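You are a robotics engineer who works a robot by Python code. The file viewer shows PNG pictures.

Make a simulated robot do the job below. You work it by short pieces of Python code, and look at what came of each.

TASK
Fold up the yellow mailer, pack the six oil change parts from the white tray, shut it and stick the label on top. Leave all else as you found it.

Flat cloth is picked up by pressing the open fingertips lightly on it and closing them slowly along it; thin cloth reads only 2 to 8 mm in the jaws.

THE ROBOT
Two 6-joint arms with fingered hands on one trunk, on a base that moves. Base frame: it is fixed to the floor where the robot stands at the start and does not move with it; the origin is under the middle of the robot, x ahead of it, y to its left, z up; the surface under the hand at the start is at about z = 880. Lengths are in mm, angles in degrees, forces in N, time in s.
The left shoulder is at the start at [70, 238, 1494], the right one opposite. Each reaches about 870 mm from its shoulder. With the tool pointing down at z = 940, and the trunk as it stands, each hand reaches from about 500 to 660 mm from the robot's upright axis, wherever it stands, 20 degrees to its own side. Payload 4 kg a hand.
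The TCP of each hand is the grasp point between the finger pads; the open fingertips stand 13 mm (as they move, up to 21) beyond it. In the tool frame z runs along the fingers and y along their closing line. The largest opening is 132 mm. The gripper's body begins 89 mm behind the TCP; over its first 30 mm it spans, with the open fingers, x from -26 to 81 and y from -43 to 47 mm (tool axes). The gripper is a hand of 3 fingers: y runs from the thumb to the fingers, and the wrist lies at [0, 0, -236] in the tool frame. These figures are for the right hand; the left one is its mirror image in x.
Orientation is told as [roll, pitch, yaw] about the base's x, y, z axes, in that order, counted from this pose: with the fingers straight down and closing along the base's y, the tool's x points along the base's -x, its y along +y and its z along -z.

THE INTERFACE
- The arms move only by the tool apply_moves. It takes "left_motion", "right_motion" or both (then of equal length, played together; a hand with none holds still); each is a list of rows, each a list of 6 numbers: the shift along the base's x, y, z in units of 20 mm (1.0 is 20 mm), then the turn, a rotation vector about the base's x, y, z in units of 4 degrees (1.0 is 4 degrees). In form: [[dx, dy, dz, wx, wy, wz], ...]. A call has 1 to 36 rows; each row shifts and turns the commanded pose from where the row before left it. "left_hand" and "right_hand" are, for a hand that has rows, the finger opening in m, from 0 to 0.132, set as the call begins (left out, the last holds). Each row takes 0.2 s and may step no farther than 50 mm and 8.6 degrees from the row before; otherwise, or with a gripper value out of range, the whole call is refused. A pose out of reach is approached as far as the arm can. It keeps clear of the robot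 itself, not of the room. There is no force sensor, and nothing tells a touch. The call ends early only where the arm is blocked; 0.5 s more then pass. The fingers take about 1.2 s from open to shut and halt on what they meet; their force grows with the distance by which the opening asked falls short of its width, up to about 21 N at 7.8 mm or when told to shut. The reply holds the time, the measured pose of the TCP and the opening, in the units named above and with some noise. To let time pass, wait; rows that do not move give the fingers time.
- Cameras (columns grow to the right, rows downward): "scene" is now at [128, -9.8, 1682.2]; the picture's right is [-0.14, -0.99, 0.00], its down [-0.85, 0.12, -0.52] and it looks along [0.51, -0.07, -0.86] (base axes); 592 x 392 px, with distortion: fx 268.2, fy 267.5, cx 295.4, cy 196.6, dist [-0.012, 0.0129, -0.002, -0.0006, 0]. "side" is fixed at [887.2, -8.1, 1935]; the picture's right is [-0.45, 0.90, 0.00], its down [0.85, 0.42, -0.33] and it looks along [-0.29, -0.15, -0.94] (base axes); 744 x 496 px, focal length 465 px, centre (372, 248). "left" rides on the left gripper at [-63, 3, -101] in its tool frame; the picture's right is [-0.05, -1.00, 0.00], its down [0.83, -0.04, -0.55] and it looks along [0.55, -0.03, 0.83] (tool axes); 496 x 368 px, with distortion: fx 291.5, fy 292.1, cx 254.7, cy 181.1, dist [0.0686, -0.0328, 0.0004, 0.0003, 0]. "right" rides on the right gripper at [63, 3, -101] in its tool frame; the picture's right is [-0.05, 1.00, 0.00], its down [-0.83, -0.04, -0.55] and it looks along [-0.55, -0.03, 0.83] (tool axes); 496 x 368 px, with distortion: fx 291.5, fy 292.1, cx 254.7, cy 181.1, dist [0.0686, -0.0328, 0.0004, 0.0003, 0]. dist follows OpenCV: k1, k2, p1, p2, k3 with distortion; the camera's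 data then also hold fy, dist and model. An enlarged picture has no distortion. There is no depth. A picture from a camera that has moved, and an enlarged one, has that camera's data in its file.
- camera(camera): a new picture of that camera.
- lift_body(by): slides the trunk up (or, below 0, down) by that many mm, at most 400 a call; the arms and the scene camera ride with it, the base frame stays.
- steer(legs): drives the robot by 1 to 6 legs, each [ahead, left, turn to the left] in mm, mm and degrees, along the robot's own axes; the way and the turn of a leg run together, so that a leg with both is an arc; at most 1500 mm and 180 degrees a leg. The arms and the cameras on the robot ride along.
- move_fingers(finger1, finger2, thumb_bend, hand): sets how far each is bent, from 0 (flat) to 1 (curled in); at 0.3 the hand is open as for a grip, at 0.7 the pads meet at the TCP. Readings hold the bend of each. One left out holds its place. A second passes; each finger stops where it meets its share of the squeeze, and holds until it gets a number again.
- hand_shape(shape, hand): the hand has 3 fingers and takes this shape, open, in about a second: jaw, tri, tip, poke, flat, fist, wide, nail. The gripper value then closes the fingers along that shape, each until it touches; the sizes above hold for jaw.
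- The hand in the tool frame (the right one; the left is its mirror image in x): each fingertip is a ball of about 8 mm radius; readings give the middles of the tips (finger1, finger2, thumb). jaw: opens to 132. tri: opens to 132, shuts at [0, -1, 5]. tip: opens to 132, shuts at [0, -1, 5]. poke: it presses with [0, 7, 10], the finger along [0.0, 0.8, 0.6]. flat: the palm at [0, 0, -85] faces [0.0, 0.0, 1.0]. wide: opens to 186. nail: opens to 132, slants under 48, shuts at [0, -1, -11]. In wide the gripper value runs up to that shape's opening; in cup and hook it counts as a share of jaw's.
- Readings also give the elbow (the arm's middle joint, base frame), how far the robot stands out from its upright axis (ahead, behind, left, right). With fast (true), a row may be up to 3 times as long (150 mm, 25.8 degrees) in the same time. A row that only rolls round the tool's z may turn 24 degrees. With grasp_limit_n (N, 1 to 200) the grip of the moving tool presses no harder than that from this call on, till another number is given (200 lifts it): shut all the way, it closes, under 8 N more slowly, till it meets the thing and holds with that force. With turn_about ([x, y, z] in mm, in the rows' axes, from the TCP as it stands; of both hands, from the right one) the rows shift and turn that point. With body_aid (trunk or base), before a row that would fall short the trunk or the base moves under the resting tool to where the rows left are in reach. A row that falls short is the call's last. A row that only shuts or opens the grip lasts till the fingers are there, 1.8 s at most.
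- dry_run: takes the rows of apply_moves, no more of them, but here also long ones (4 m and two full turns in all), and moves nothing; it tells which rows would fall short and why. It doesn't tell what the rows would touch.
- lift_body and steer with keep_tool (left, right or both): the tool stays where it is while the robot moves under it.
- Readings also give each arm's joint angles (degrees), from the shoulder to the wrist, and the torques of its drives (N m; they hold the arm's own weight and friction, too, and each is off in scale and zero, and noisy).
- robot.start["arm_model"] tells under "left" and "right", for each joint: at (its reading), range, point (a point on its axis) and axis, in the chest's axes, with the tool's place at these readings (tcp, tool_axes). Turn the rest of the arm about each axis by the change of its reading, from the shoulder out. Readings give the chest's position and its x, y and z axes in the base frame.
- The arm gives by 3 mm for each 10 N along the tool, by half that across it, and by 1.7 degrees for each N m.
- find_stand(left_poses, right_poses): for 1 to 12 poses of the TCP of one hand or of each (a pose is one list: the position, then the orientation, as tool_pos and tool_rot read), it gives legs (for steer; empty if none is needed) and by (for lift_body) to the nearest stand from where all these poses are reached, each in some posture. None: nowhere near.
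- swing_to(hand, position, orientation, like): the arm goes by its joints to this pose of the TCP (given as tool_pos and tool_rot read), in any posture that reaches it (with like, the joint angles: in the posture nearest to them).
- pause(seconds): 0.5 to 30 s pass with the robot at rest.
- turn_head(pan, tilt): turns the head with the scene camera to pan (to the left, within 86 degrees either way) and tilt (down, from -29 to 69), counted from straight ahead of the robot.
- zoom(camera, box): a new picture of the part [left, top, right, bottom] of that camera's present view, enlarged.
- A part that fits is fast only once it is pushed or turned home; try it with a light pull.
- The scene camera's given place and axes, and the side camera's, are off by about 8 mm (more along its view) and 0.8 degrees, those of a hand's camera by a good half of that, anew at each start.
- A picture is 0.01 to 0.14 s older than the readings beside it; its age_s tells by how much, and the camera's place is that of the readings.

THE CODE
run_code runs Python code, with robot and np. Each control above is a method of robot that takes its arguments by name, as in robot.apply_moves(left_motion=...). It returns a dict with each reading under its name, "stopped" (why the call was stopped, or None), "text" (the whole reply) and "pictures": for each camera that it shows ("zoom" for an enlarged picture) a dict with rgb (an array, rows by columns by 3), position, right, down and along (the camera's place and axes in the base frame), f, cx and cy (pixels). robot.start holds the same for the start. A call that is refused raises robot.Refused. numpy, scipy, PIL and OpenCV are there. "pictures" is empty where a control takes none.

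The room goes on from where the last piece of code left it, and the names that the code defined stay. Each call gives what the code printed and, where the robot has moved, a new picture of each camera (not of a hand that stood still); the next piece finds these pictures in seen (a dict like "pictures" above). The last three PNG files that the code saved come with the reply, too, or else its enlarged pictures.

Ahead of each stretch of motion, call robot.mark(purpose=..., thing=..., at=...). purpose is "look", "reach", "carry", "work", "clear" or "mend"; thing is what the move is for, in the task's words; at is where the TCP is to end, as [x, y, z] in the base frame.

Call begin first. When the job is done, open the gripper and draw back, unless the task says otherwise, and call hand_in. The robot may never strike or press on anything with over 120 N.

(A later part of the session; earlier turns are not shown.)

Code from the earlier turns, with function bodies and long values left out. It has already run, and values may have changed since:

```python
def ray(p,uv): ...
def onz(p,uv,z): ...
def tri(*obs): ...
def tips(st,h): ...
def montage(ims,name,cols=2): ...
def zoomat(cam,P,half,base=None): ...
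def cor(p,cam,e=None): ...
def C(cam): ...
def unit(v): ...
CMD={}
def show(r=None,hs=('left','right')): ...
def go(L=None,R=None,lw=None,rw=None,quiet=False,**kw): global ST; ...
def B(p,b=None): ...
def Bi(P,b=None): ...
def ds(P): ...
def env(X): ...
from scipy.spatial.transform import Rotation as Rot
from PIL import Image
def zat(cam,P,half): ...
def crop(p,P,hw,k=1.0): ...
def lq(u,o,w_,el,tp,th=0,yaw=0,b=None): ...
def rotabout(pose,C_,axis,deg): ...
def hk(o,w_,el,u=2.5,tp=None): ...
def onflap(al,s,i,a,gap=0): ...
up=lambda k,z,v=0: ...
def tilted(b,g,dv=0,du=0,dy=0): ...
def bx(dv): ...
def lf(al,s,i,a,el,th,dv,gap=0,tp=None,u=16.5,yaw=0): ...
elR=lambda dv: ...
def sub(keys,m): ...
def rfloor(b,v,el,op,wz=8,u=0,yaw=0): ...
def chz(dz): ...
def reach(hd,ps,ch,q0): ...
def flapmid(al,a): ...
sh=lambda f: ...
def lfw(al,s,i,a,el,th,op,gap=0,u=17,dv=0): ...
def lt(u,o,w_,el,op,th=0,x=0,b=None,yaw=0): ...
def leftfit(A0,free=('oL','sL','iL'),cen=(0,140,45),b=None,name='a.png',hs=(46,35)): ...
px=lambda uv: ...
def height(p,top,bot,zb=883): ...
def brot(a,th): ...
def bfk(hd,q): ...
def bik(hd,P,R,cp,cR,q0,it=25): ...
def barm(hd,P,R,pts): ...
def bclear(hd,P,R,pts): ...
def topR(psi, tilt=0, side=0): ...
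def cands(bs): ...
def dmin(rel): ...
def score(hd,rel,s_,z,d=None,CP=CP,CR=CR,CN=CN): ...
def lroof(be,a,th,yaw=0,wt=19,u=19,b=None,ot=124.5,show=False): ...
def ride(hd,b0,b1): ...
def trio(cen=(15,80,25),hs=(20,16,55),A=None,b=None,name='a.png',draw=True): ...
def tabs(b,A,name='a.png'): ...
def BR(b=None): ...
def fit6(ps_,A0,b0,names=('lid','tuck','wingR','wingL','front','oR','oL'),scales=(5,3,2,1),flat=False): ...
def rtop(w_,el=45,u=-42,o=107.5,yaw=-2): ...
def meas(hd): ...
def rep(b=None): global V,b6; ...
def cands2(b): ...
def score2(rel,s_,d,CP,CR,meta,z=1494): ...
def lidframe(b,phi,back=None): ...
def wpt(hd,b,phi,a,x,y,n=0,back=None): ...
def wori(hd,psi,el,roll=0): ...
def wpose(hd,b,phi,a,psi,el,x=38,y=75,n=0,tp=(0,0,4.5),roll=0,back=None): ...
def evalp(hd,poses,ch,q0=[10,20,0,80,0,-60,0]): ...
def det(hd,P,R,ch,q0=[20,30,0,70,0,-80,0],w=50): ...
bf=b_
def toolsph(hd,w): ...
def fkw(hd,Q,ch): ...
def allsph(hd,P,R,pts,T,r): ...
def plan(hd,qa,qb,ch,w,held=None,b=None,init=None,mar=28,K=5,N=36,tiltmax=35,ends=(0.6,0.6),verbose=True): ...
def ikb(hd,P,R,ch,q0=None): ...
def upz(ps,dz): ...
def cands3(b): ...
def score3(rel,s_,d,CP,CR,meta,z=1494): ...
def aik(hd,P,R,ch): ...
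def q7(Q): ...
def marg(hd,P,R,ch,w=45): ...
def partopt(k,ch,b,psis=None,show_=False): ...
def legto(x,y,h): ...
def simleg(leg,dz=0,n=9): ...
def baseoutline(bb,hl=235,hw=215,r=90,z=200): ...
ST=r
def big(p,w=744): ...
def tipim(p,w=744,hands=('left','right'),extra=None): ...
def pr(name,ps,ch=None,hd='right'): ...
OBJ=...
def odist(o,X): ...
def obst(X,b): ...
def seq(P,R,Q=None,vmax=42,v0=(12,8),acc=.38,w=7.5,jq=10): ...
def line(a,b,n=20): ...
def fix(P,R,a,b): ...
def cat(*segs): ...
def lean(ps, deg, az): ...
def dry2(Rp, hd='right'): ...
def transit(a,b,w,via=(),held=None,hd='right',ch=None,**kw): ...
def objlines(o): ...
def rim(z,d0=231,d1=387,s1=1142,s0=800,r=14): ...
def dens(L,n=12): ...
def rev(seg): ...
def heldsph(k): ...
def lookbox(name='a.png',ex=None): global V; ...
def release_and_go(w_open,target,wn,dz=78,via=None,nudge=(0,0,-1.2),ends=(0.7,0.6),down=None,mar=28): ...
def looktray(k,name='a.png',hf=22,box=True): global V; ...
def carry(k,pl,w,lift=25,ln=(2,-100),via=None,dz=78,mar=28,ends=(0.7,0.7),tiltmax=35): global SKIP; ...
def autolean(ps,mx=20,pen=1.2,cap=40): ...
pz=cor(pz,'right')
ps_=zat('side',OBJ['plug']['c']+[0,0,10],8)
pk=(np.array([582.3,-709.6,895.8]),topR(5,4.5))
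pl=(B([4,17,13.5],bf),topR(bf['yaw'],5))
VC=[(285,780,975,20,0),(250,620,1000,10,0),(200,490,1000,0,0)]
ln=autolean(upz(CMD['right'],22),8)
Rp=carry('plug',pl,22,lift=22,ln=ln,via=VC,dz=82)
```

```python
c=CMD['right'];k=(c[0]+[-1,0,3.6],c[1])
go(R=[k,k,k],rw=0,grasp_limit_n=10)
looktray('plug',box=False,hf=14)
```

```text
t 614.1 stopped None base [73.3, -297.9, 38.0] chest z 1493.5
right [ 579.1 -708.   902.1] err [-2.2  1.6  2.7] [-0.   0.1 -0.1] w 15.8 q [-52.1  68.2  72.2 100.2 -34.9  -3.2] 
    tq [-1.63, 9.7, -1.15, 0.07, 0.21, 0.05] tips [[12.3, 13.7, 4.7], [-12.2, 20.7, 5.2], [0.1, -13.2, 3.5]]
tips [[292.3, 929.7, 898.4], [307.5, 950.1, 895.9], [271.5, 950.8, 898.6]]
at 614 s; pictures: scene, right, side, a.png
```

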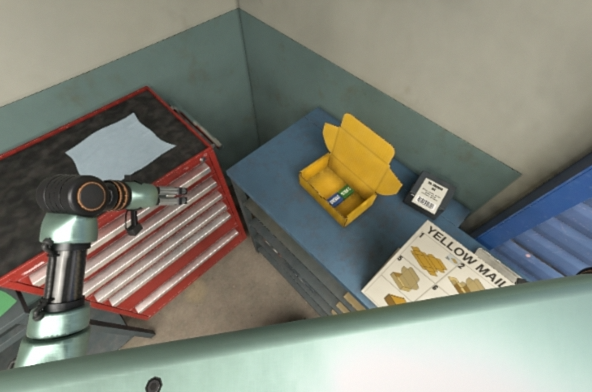

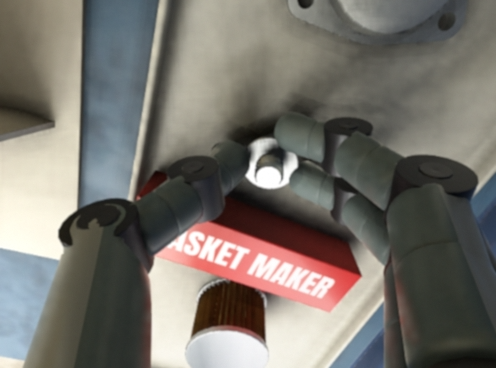

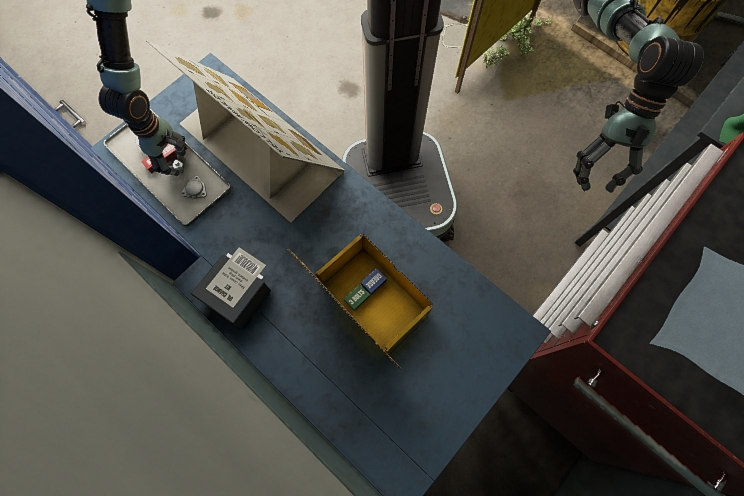

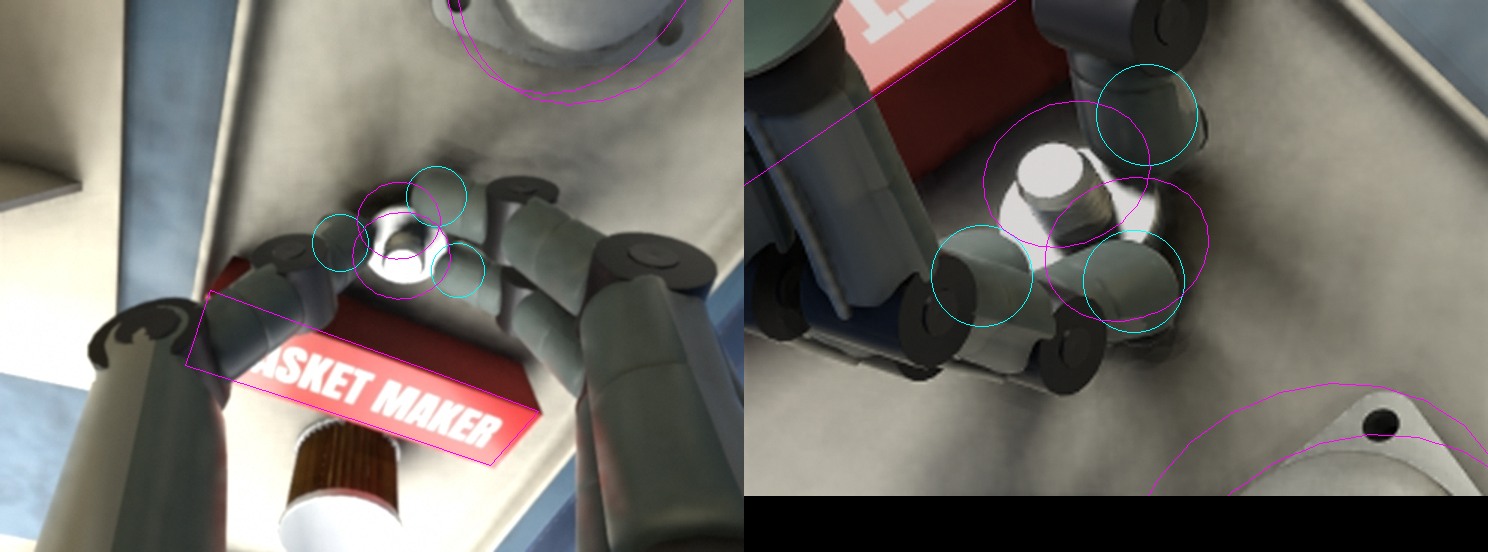

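```python
c=CMD['right'];k=(c[0]+[1.5,-1.5,3.4],Rot.from_rotvec(c[1][:,1]*0,degrees=True).as_matrix()@topR(5,2.5))
go(R=[k,k,k],rw=0,grasp_limit_n=12)
looktray('plug',box=False,hf=14)
```

```text
t 615.2 stopped None base [73.3, -297.9, 38.0] chest z 1493.4
right [ 580.6 -712.9  904.8] err [-2.2 -1.8  2. ] [ 0.  -0.2 -0. ] w 9.3 q [-54.4  70.1  74.2  97.7 -32.9   1.2] 
    tq [-0.82, 9.41, -0.61, 0.05, -0.02, 0.03] tips [[12.2, 9.5, 4.2], [-12.7, 15.9, 3.6], [0.2, -6.5, 0.9]]
tips [[291.2, 935.8, 901.2], [306.1, 956.8, 900.7], [280.6, 952.8, 903.9]]
at 615 s; pictures: scene, right, side, a.png
```

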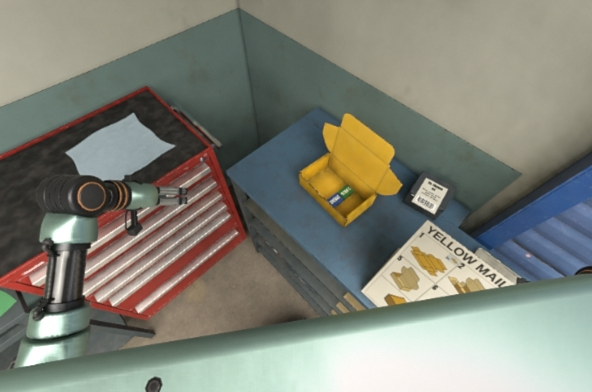

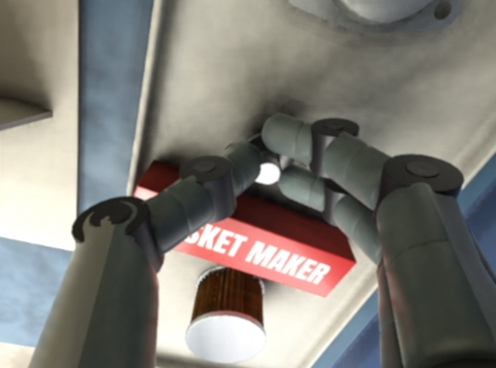

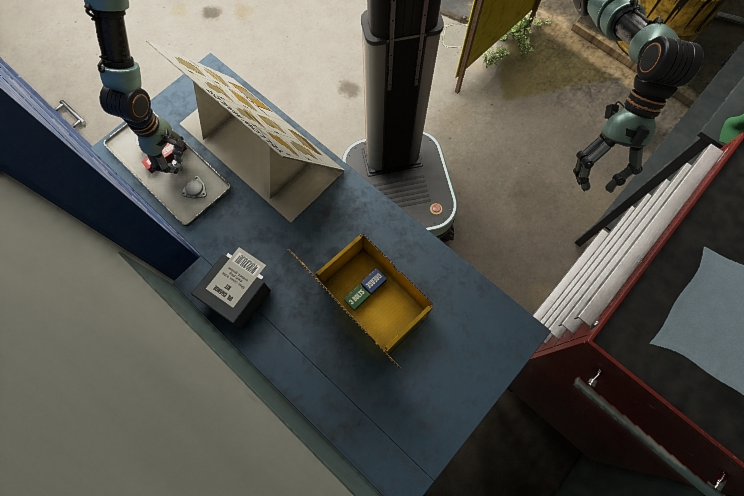

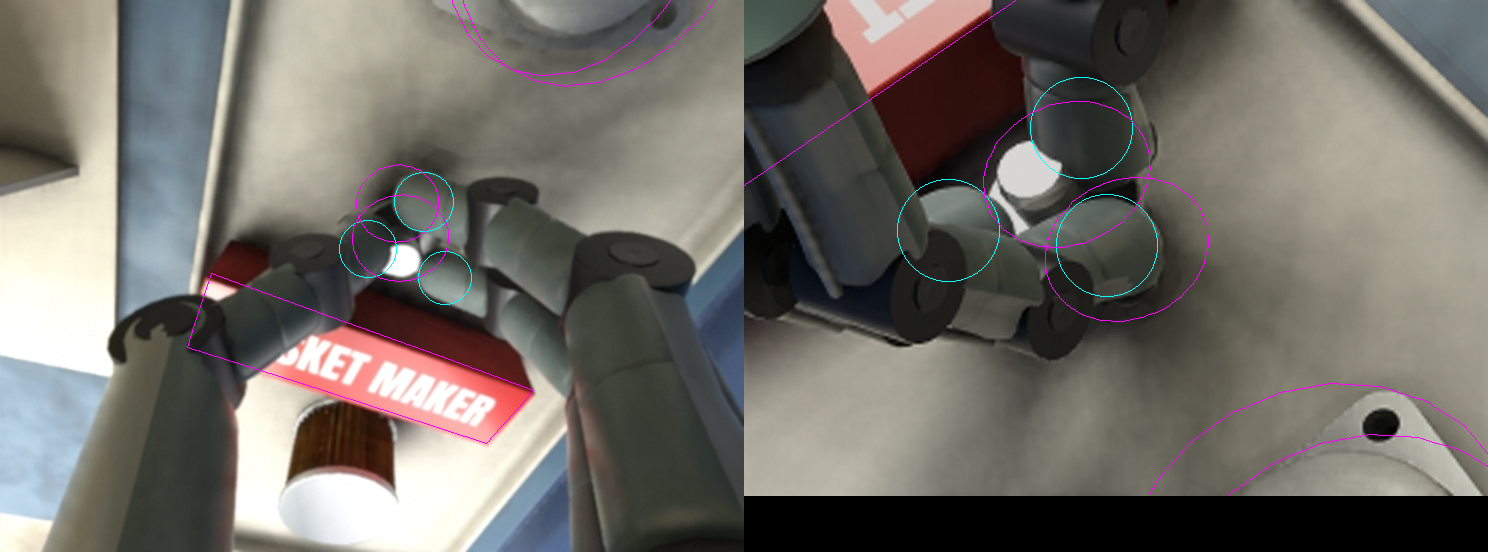

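```python
robot.mark(purpose='mend',thing='drain plug',at=[581.,-711.,898.])
go(R=[CMD['right']],rw=38)
looktray('plug',box=False,hf=14)
pz=cor(zoomat('right',OBJ['plug']['c']+[0,0,12],45,C('right')),'right');ps_=zat('side',OBJ['plug']['c']+[0,0,10],8)
montage([big(pz),big(ps_)],'b.png');print(pz['rgb'].shape)
```

```text
t 616.1 stopped None base [73.3, -297.9, 38.0] chest z 1493.4
right [ 580.7 -711.5  904. ] err [-2.1 -0.4  1.2] [ 0.1 -0.1  0.1] w 38.9 q [-54.1  69.9  74.1  97.6 -33.1   1.1] 
    tq [-0.25, 9.22, -1.23, 0.17, -0.05, -0.08] tips [[11.9, 27.2, 4.6], [-12.0, 26.7, 4.7], [-0.2, -29.8, 4.1]]
tips [[307.5, 928.3, 900.0], [315.6, 950.8, 898.8], [258.6, 960.0, 899.8]]
(369, 496, 3)
at 616 s; pictures: scene, right, side, a.png, b.png
```

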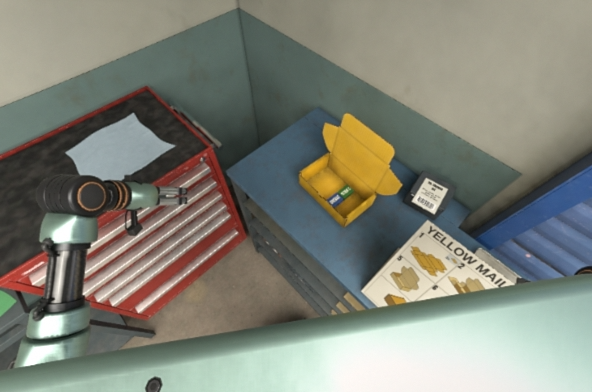

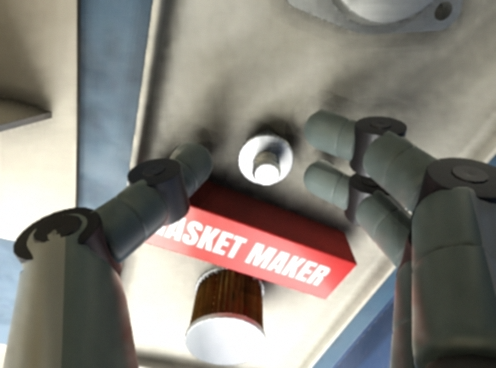

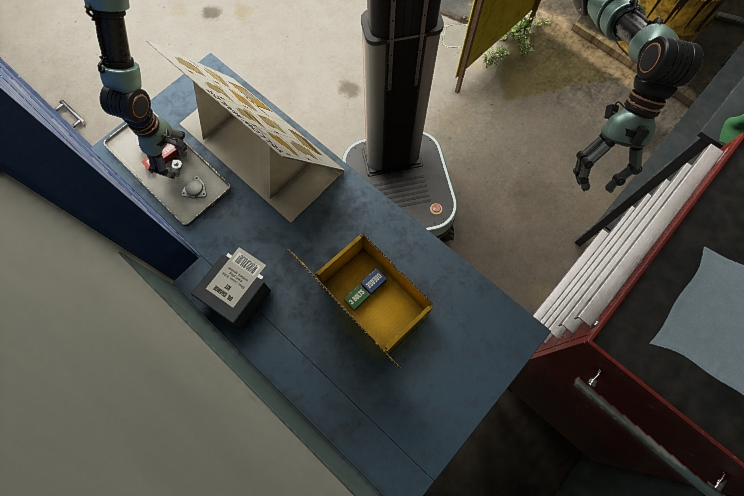

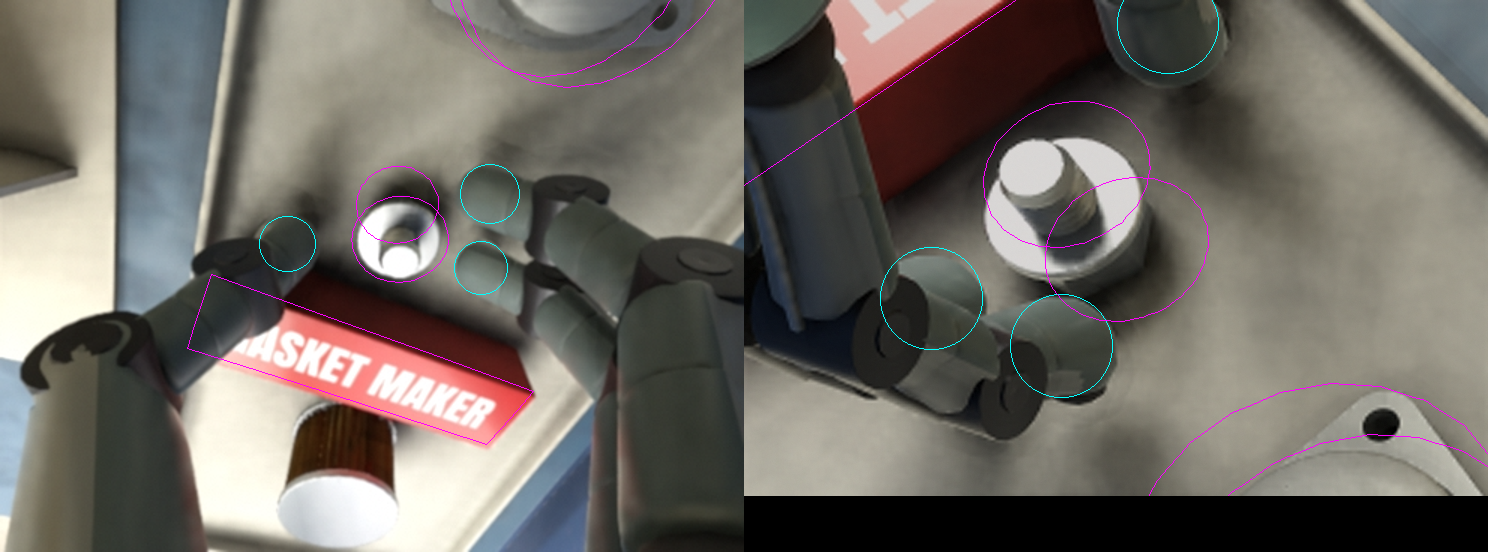

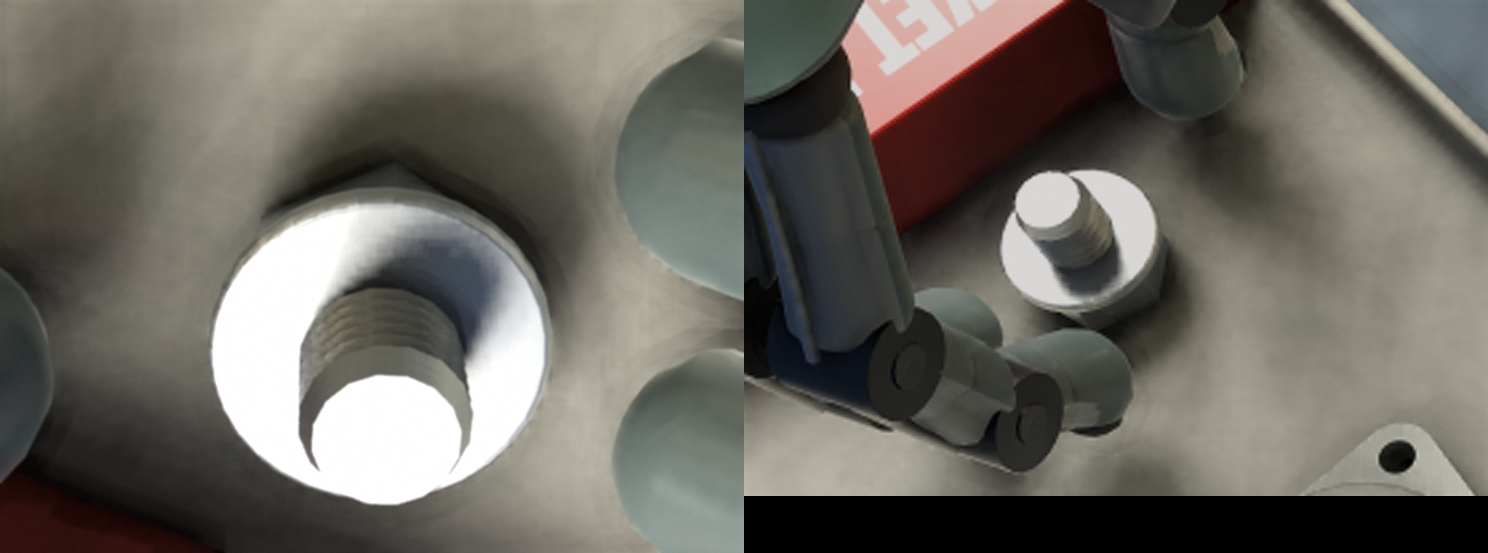

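```python
X=tri((pz,(380/1.5-.5,349/1.5-.5)),(ps_,(1080-744,238.5)));print(X)
pc=onz(ps_,(336,238.5),892.5);pc2=onz(pz,(380/1.5-.5,349/1.5-.5),892.5);print(pc,pc2)
pc=(pc+pc2)/2;Rg=topR(5,1.5)
k=(np.r_[pc[:2]-Rg[:2,1]*1.5+[1.0,0.2],897.3],Rg)
go(R=seq(*line(CMD['right'],k),v0=(4,3)),quiet=True);print(ds(tips(ST,'right')).round(1).tolist())
go(R=[CMD['right']],rw=0,grasp_limit_n=20)
OBJ['plug']['c']=np.r_[pc[:2],883]
looktray('plug',box=False,hf=14)
```

```text
(array([ 583.5, -715.9,  891.9]), [0.1, 0.1])
[ 583.7 -715.4  892.5] [ 583.5 -715.6  892.5]
[[310.1, 931.8, 895.1], [318.1, 954.3, 894.4], [263.0, 962.0, 896.2]]
t 618.0 stopped None base [73.3, -297.9, 38.0] chest z 1493.4
right [ 582.2 -715.2  900. ] err [-0.9  0.3  2.7] [-0.1 -0.  -0. ] w 17.9 q [-50.7  67.4  72.3  92.8 -35.6   2.3] 
    tq [-0.94, 10.05, -0.66, 0.06, -0.12, 0.01] tips [[12.4, 17.5, 5.7], [-11.9, 17.6, 6.3], [-0.2, -19.0, 5.2]]
tips [[300.8, 934.5, 894.6], [309.5, 957.2, 893.4], [271.2, 959.3, 894.8]]
at 618 s; pictures: scene, right, side, a.png
```

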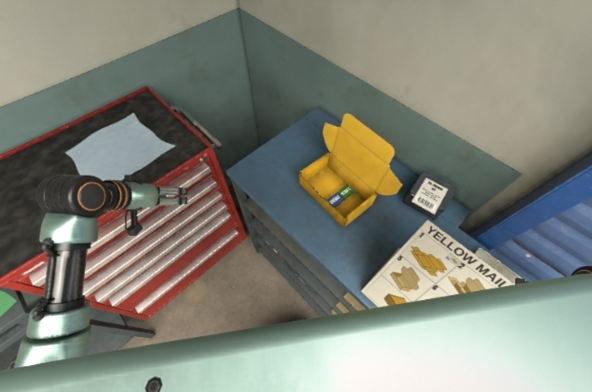

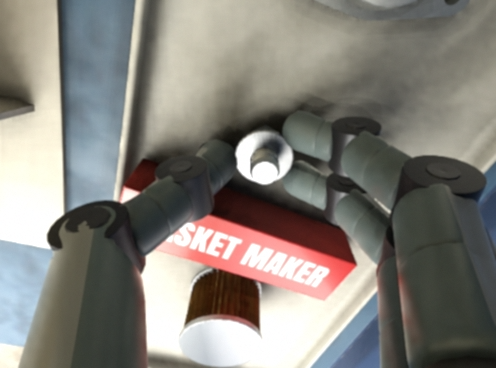

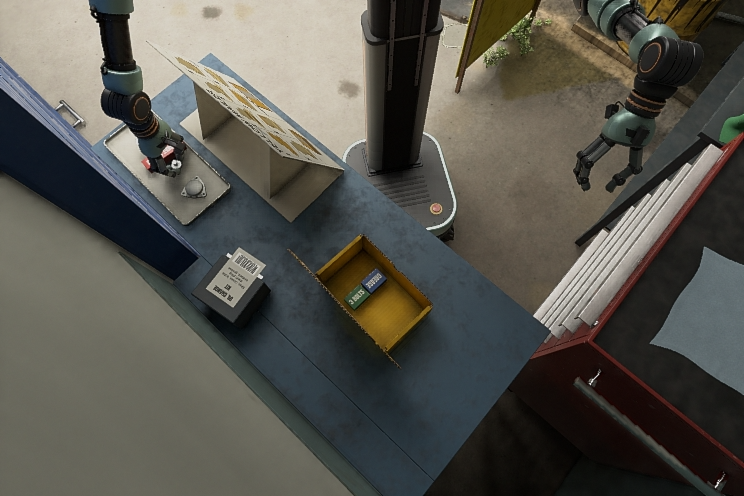

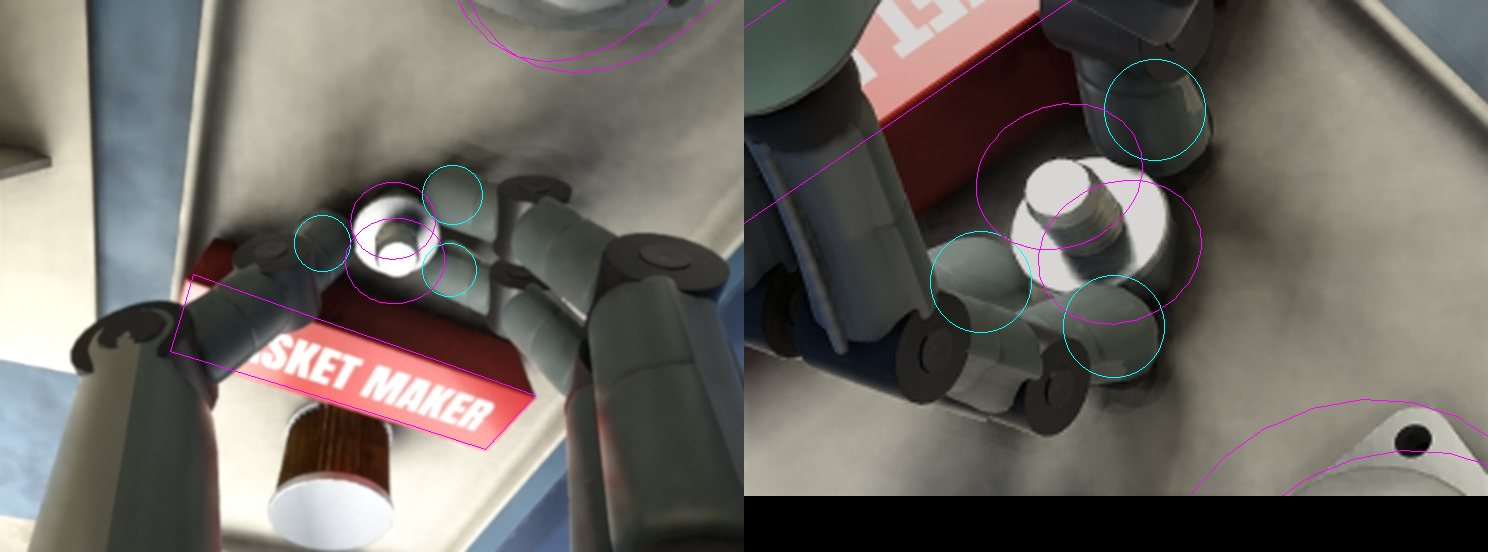

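```python
pl=(B([5,17,16.2],bf),topR(bf['yaw'],4))
robot.mark(purpose='carry',thing='drain plug',at=[float(x) for x in pl[0]])
c=CMD['right'];k=lean(upz(c,20),4,-30)
go(R=seq(*line(c,k),v0=(6,6)))
looktray('plug',box=False,hf=20)
Rp=carry('plug',pl,22,lift=3,ln=(0.5,-30),via=VC,dz=80)
```

```text
t 619.1 stopped None base [73.3, -297.9, 38.0] chest z 1492.1
right [ 583.2 -714.   918.2] err [0.1 1.5 0.9] [-0.1 -0.1  0. ] w 14.7 q [-54.7  72.6  72.4 104.9 -37.1  -3.4] 
    tq [0.26, 9.49, -0.89, 0.07, -0.09, 0.03] tips [[12.1, 14.9, 4.4], [-11.7, 13.2, 4.4], [-0.9, -12.1, 2.7]]
tips [[298.8, 934.3, 913.8], [305.7, 957.1, 912.3], [278.4, 956.1, 916.1]]
place [ 681. -102.  899.] q [41.0, -1.0, 28.0, 2.0, -66.0, 59.0] {'q1': 536.0, 'q2': 46.0, 'reach': 15.0, 'q5': 812.0, 'q6': 163.0, 'q7': 567.0, 'clear': 89.0}
a [ 583. -715.  920.] q [-54.0, 73.0, 71.0, 106.0, -39.0, -4.0] {'q1': 62.0, 'q2': 371.0, 'reach': 175.0, 'q5': 291.0, 'q6': 80.0, 'q7': 838.0, 'clear': 45.0}
cost 206 len 662 zmax 1007 tilt 12 qmin [-55.0, -1.0, 57.0, 1.0, -106.0, -4.0] qmax [34.0, 77.0, 98.0, 107.0, -38.0, 59.0]
    sign:palm:27@0.58 wall:wrist:28@0.14 disp:f2:40@0.40 tray:part:4@0.00 table:part:19@0.00 stand:th:26@0.47 body:part:2@1.00 lid:f2:17@1.00 parts:part:12@0.00
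[[ 290  952  917  -53   72   71  104  -39   -4]
 [ 290  952  920  -53   73   71  105  -39   -4]
 [ 289  934  937  -51   76   74   99  -47    0]
 [ 285  883  955  -43   75   80   89  -57    6]
 [ 279  819  968  -32   70   86   79  -67   13]
 [ 270  753  982  -21   61   90   69  -78   20]
 [ 252  687  992  -11   51   94   59  -89   27]
 [ 224  626  998   -3   39   96   49  -98   33]
 [ 196  566 1002    3   27   97   38 -104   40]
 [ 178  505 1006    8   16   96   26 -106   45]
 [ 177  444 1007   15    8   89   16 -104   50]
 [ 193  384 1000   24    2   75    8  -98   55]
 [ 216  336  979   34   -1   56    1  -87   59]
 [ 216  336  920   38   -1   39    1  -73   59]]
24
every row is in reach
right fingertips at the last pose, as now bent (base frame): [[698.0, -96.0, 895.0], [688.0, -118.0, 895.0], [668.0, -98.0, 896.0]]
{'front': (13, 'th'), 'back': (8, 'f2'), 'lid': (9, 'f1')}
at 619 s; pictures: scene, right, side, a.png
```

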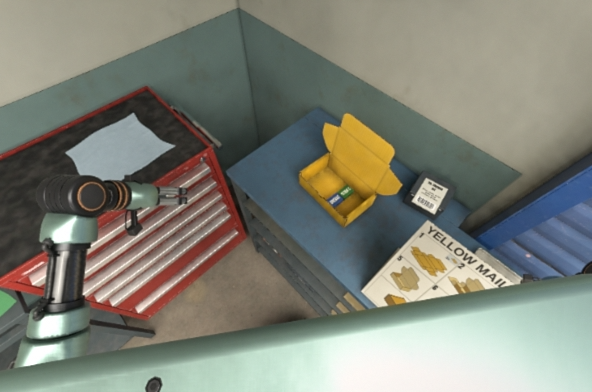

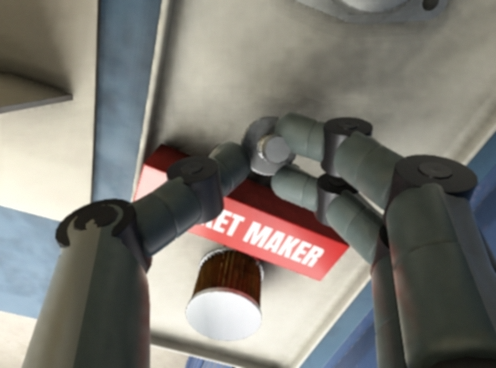

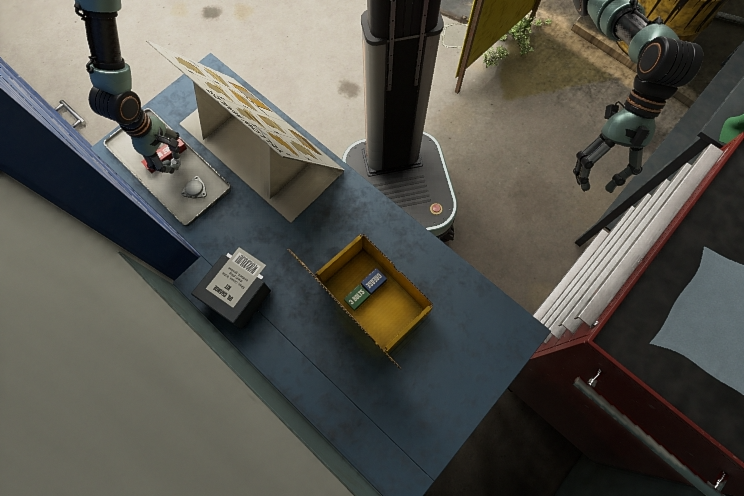

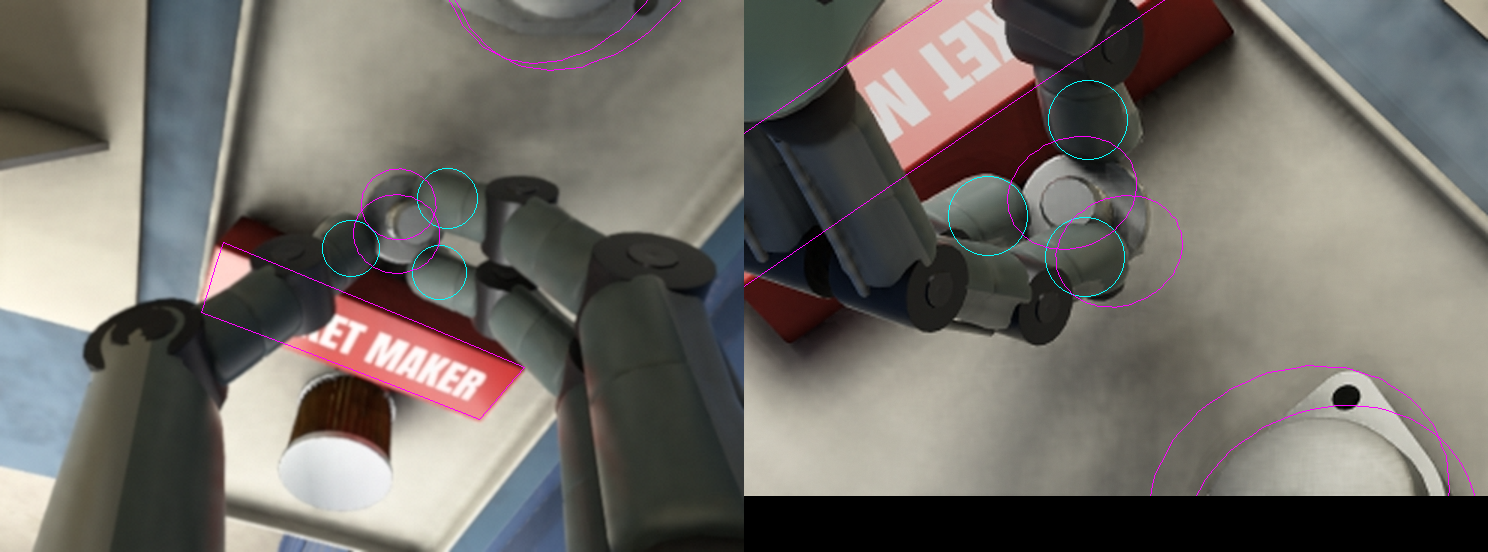

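```python
Pt=meas('right')[0]
pz=cor(zoomat('right',Pt-[0,0,6],42,C('right')),'right');ps_=zat('side',Pt-[0,0,8],10)
def enh2(p,g=0.7): return Image.fromarray((255*(p['rgb']/255.)**g).astype(np.uint8)).resize((744,int(p['rgb'].shape[0]*744/p['rgb'].shape[1])),Image.BICUBIC)
montage([enh2(pz,1),enh2(ps_,.8)],'b.png');print(pz['rgb'].shape)
```

```text
(369, 496, 3)
at 619 s; pictures: b.png
```

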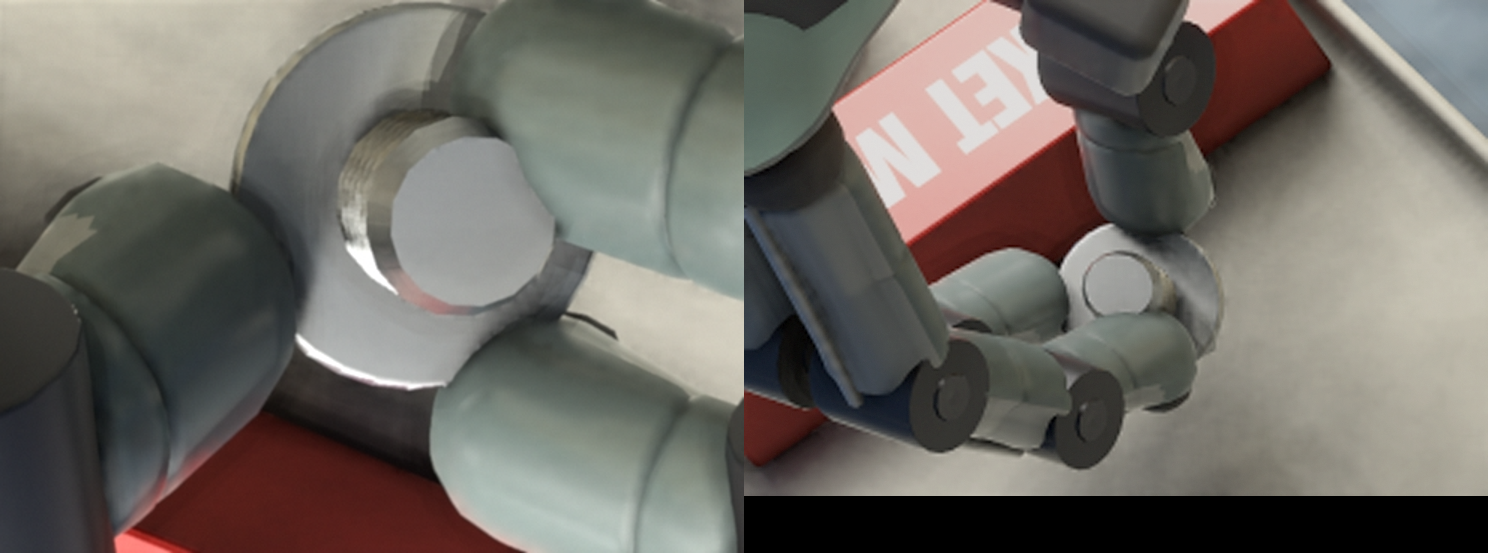

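```python
r=robot.pause(seconds=1.5);ST=r;show(hs=('right',))
pz2=cor(zoomat('right',Pt-[0,0,6],42,C('right')),'right')
montage([enh2(pz,1),enh2(pz2,1)],'b.png')
```

```text
t 620.6 stopped None base [73.3, -297.9, 38.0] chest z 1492.1
right [ 583.1 -713.9  918.1] err [-0.   1.6  0.8] [ 0.  -0.1  0.1] w 13.3 q [-54.6  72.6  72.3 104.9 -37.2  -3.6] 
    tq [-0.3, 10.1, -1.18, 0.14, -0.04, -0.03] tips [[12.1, 14.9, 4.4], [-12.4, 11.6, 3.7], [-0.9, -12.1, 2.7]]
at 621 s; pictures: scene, side, b.png
```

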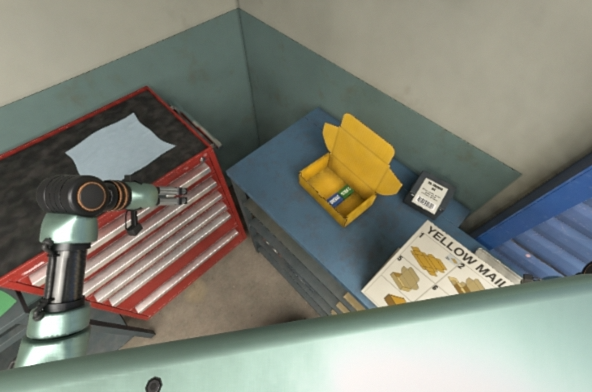

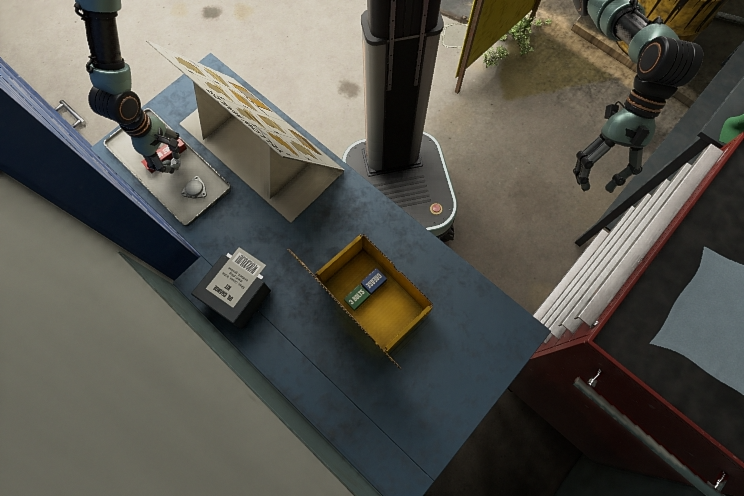

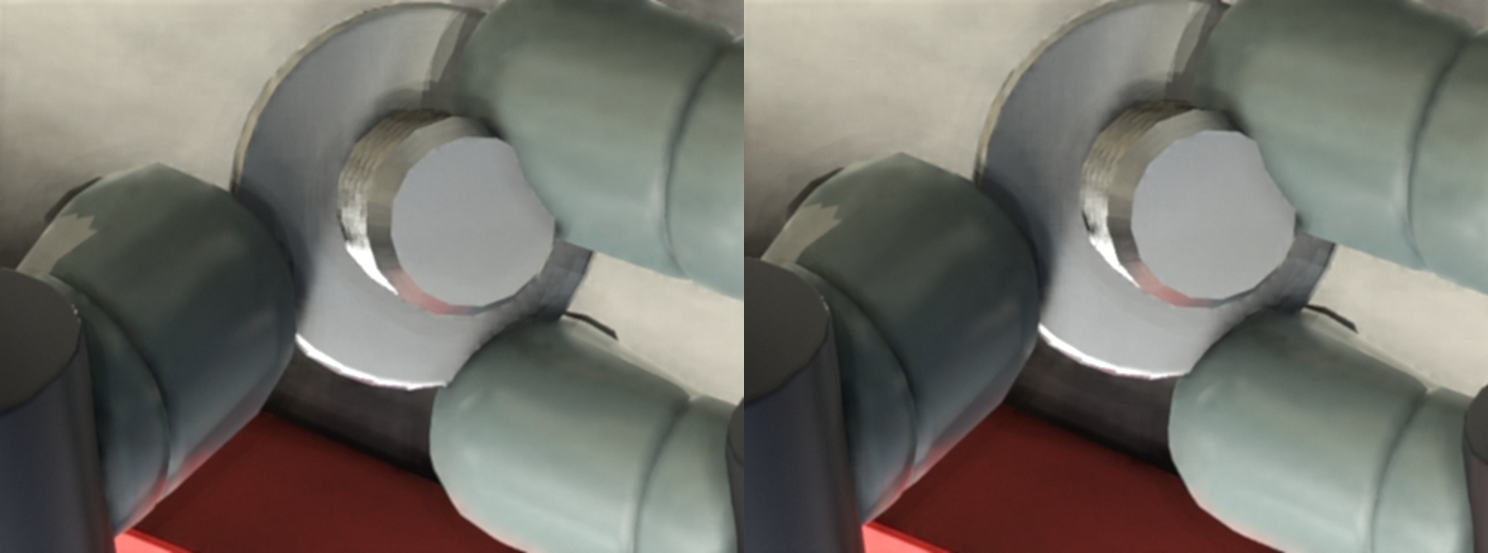

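```python
P_,R_=meas('right');o,d=ray(pz,(420/1.5,195/1.5));dep=pz['f']*24.5/(388/1.5);W=o+d*dep/(d@pz['along'])
o,d2=ray(pz,(474/1.5,222/1.5))
ts=np.linspace(80,130,500);S=o+ts[:,None]*d2;i=np.argmin(abs(np.linalg.norm(S-W,axis=1)-12.5)+1e3*(ts>np.linalg.norm(W-o)));ax=unit(S[i]-W)
print((W-P_)@R_,ax@R_,tri((pz,(420/1.5,195/1.5)),(ps_,(399,290))),W)
Rpl=topR(bf['yaw'],4);a2=Rpl@(R_.T@ax);Wc=Rpl@(R_.T@(W-P_));low=Wc[2]-9.5*a2[2]-10.3*np.hypot(*a2[:2]);print('tilt',np.degrees(np.arccos(a2[2])),'low',low,BR().T@Wc)
pl=(B([4,16,-low+0.3],bf),Rpl)
Rp=carry('plug',pl,22,lift=3,ln=(0.5,-30),via=VC,dz=78)
```

```text
[6.  3.6 5.1] [ 0.3  0.2 -0.9] (array([ 585.9, -708.5,  910.4]), [0.0, 0.0]) [ 585.8 -707.3  913.2]
tilt 19.506038957999422 low -17.062319075333168 [ 3.6  6.4 -4.7]
place [ 679. -103.  900.] q [40.0, -1.0, 30.0, 2.0, -67.0, 59.0] {'q1': 532.0, 'q2': 46.0, 'reach': 19.0, 'q5': 812.0, 'q6': 166.0, 'q7': 567.0, 'clear': 90.0}
a [ 583. -715.  920.] q [-54.0, 73.0, 71.0, 106.0, -39.0, -4.0] {'q1': 62.0, 'q2': 371.0, 'reach': 175.0, 'q5': 291.0, 'q6': 80.0, 'q7': 838.0, 'clear': 45.0}
cost 205 len 662 zmax 1007 tilt 12 qmin [-55.0, -1.0, 57.0, 1.0, -106.0, -4.0] qmax [33.0, 76.0, 97.0, 106.0, -38.0, 59.0]
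    sign:palm:27@0.58 wall:wrist:28@0.14 disp:f2:39@0.40 tray:part:4@0.00 table:part:19@0.00 stand:th:26@0.47 body:part:1@1.00 lid:f2:18@1.00 parts:part:12@0.00
[[ 290  952  917  -53   72   71  104  -39   -4]
 [ 290  952  920  -53   73   71  105  -39   -4]
 [ 289  935  937  -51   75   74   98  -47    0]
 [ 285  885  954  -43   74   80   88  -57    7]
 [ 279  821  968  -32   69   86   78  -68   13]
 [ 271  754  981  -20   61   90   68  -79   20]
 [ 252  687  992  -10   50   93   59  -89   27]
 [ 224  626  998   -3   39   96   49  -98   34]
 [ 195  565 1002    3   28   97   39 -104   40]
 [ 177  504 1006    8   17   95   28 -106   46]
 [ 177  443 1007   15    8   88   17 -104   51]
 [ 192  383 1000   24    2   75    8  -98   55]
 [ 215  337  978   34   -1   56    1  -87   59]
 [ 215  337  921   37   -1   40    1  -74   59]]
24
every row is in reach
right fingertips at the last pose, as now bent (base frame): [[697.0, -96.0, 896.0], [686.0, -118.0, 896.0], [667.0, -98.0, 897.0]]
{'front': (12, 'th'), 'back': (9, 'f2'), 'lid': (10, 'f1')}
at 621 s; pictures: scene, side
```

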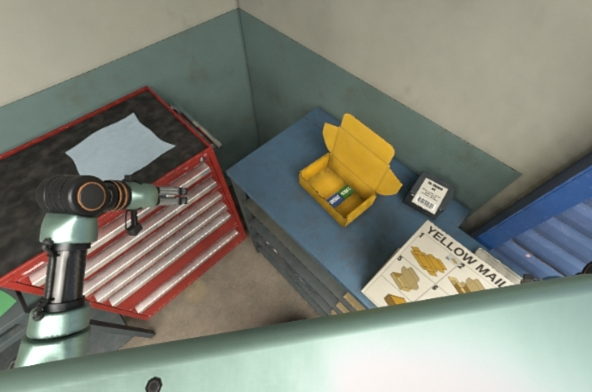

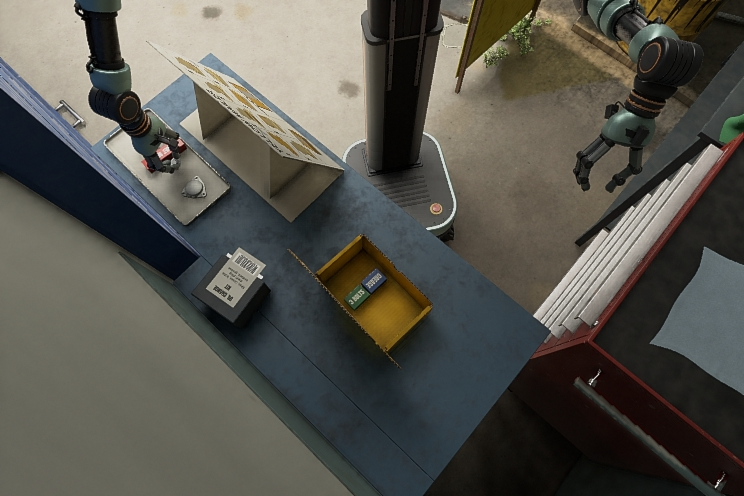

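```python
pl=(B([4,15,19],bf),Rpl)
Rp=carry('plug',pl,22,lift=3,ln=(0.5,-30),via=VC,dz=78)
robot.mark(purpose='carry',thing='drain plug',at=[float(x) for x in pl[0]])
go(R=Rp)
lookbox()
print(Bi(meas('right')[0]),[Bi(t).round(1) for t in tips(ST,'right')])
```

```text
place [ 679. -104.  902.] q [40.0, -1.0, 32.0, 2.0, -68.0, 59.0] {'q1': 528.0, 'q2': 46.0, 'reach': 22.0, 'q5': 812.0, 'q6': 168.0, 'q7': 567.0, 'clear': 92.0}
a [ 583. -715.  920.] q [-54.0, 73.0, 71.0, 106.0, -39.0, -4.0] {'q1': 62.0, 'q2': 371.0, 'reach': 175.0, 'q5': 291.0, 'q6': 80.0, 'q7': 838.0, 'clear': 45.0}
cost 204 len 660 zmax 1007 tilt 12 qmin [-55.0, -1.0, 58.0, 1.0, -106.0, -4.0] qmax [33.0, 77.0, 97.0, 106.0, -38.0, 59.0]
    sign:palm:28@0.58 wall:wrist:28@0.14 disp:f2:40@0.40 tray:part:4@0.00 table:part:19@0.00 stand:th:26@0.47 body:part:3@1.00 lid:f2:18@1.00 parts:part:12@0.00
[[ 290  952  917  -53   72   71  104  -39   -4]
 [ 290  952  920  -53   73   71  105  -39   -4]
 [ 289  935  937  -51   76   74   99  -47    0]
 [ 285  884  954  -43   75   80   89  -57    7]
 [ 279  821  968  -32   70   86   79  -67   13]
 [ 270  753  982  -21   61   91   69  -78   20]
 [ 252  687  992  -11   51   94   59  -89   27]
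 [ 224  626  998   -3   39   96   48  -99   34]
 [ 196  566 1002    3   27   97   37 -105   40]
 [ 178  505 1006    8   16   95   26 -106   46]
 [ 177  444 1006   15    8   89   16 -104   51]
 [ 193  385 1000   24    2   75    7  -98   55]
 [ 215  338  980   33   -1   57    1  -87   59]
 [ 215  338  922   37   -1   41    1  -74   59]]
24
every row is in reach
right fingertips at the last pose, as now bent (base frame): [[696.0, -97.0, 898.0], [685.0, -119.0, 897.0], [667.0, -99.0, 899.0]]
{'front': (12, 'th'), 'back': (10, 'f2'), 'lid': (10, 'f2')}
t 625.8 stopped None base [73.3, -297.9, 38.0] chest z 1493.7
right [ 677.2 -101.9  906. ] err [-1.9  1.7  4.2] [ 0.1 -0.3  0.1] w 8.2 q [ 36.4  -1.   38.5   1.2 -71.2  58.8] 
    tq [15.62, -1.85, 4.05, 0.21, 0.21, 0.01] tips [[12.7, 11.7, 4.9], [-11.4, 8.6, 2.8], [0.1, -9.0, 2.4]]
[ 1.6 15.9 23.2] [array([13.3, 28.9, 19.3]), array([10.3,  4.7, 19.6]), array([-7.3, 16.1, 20.8])]
at 626 s; pictures: scene, right, side, a.png
```

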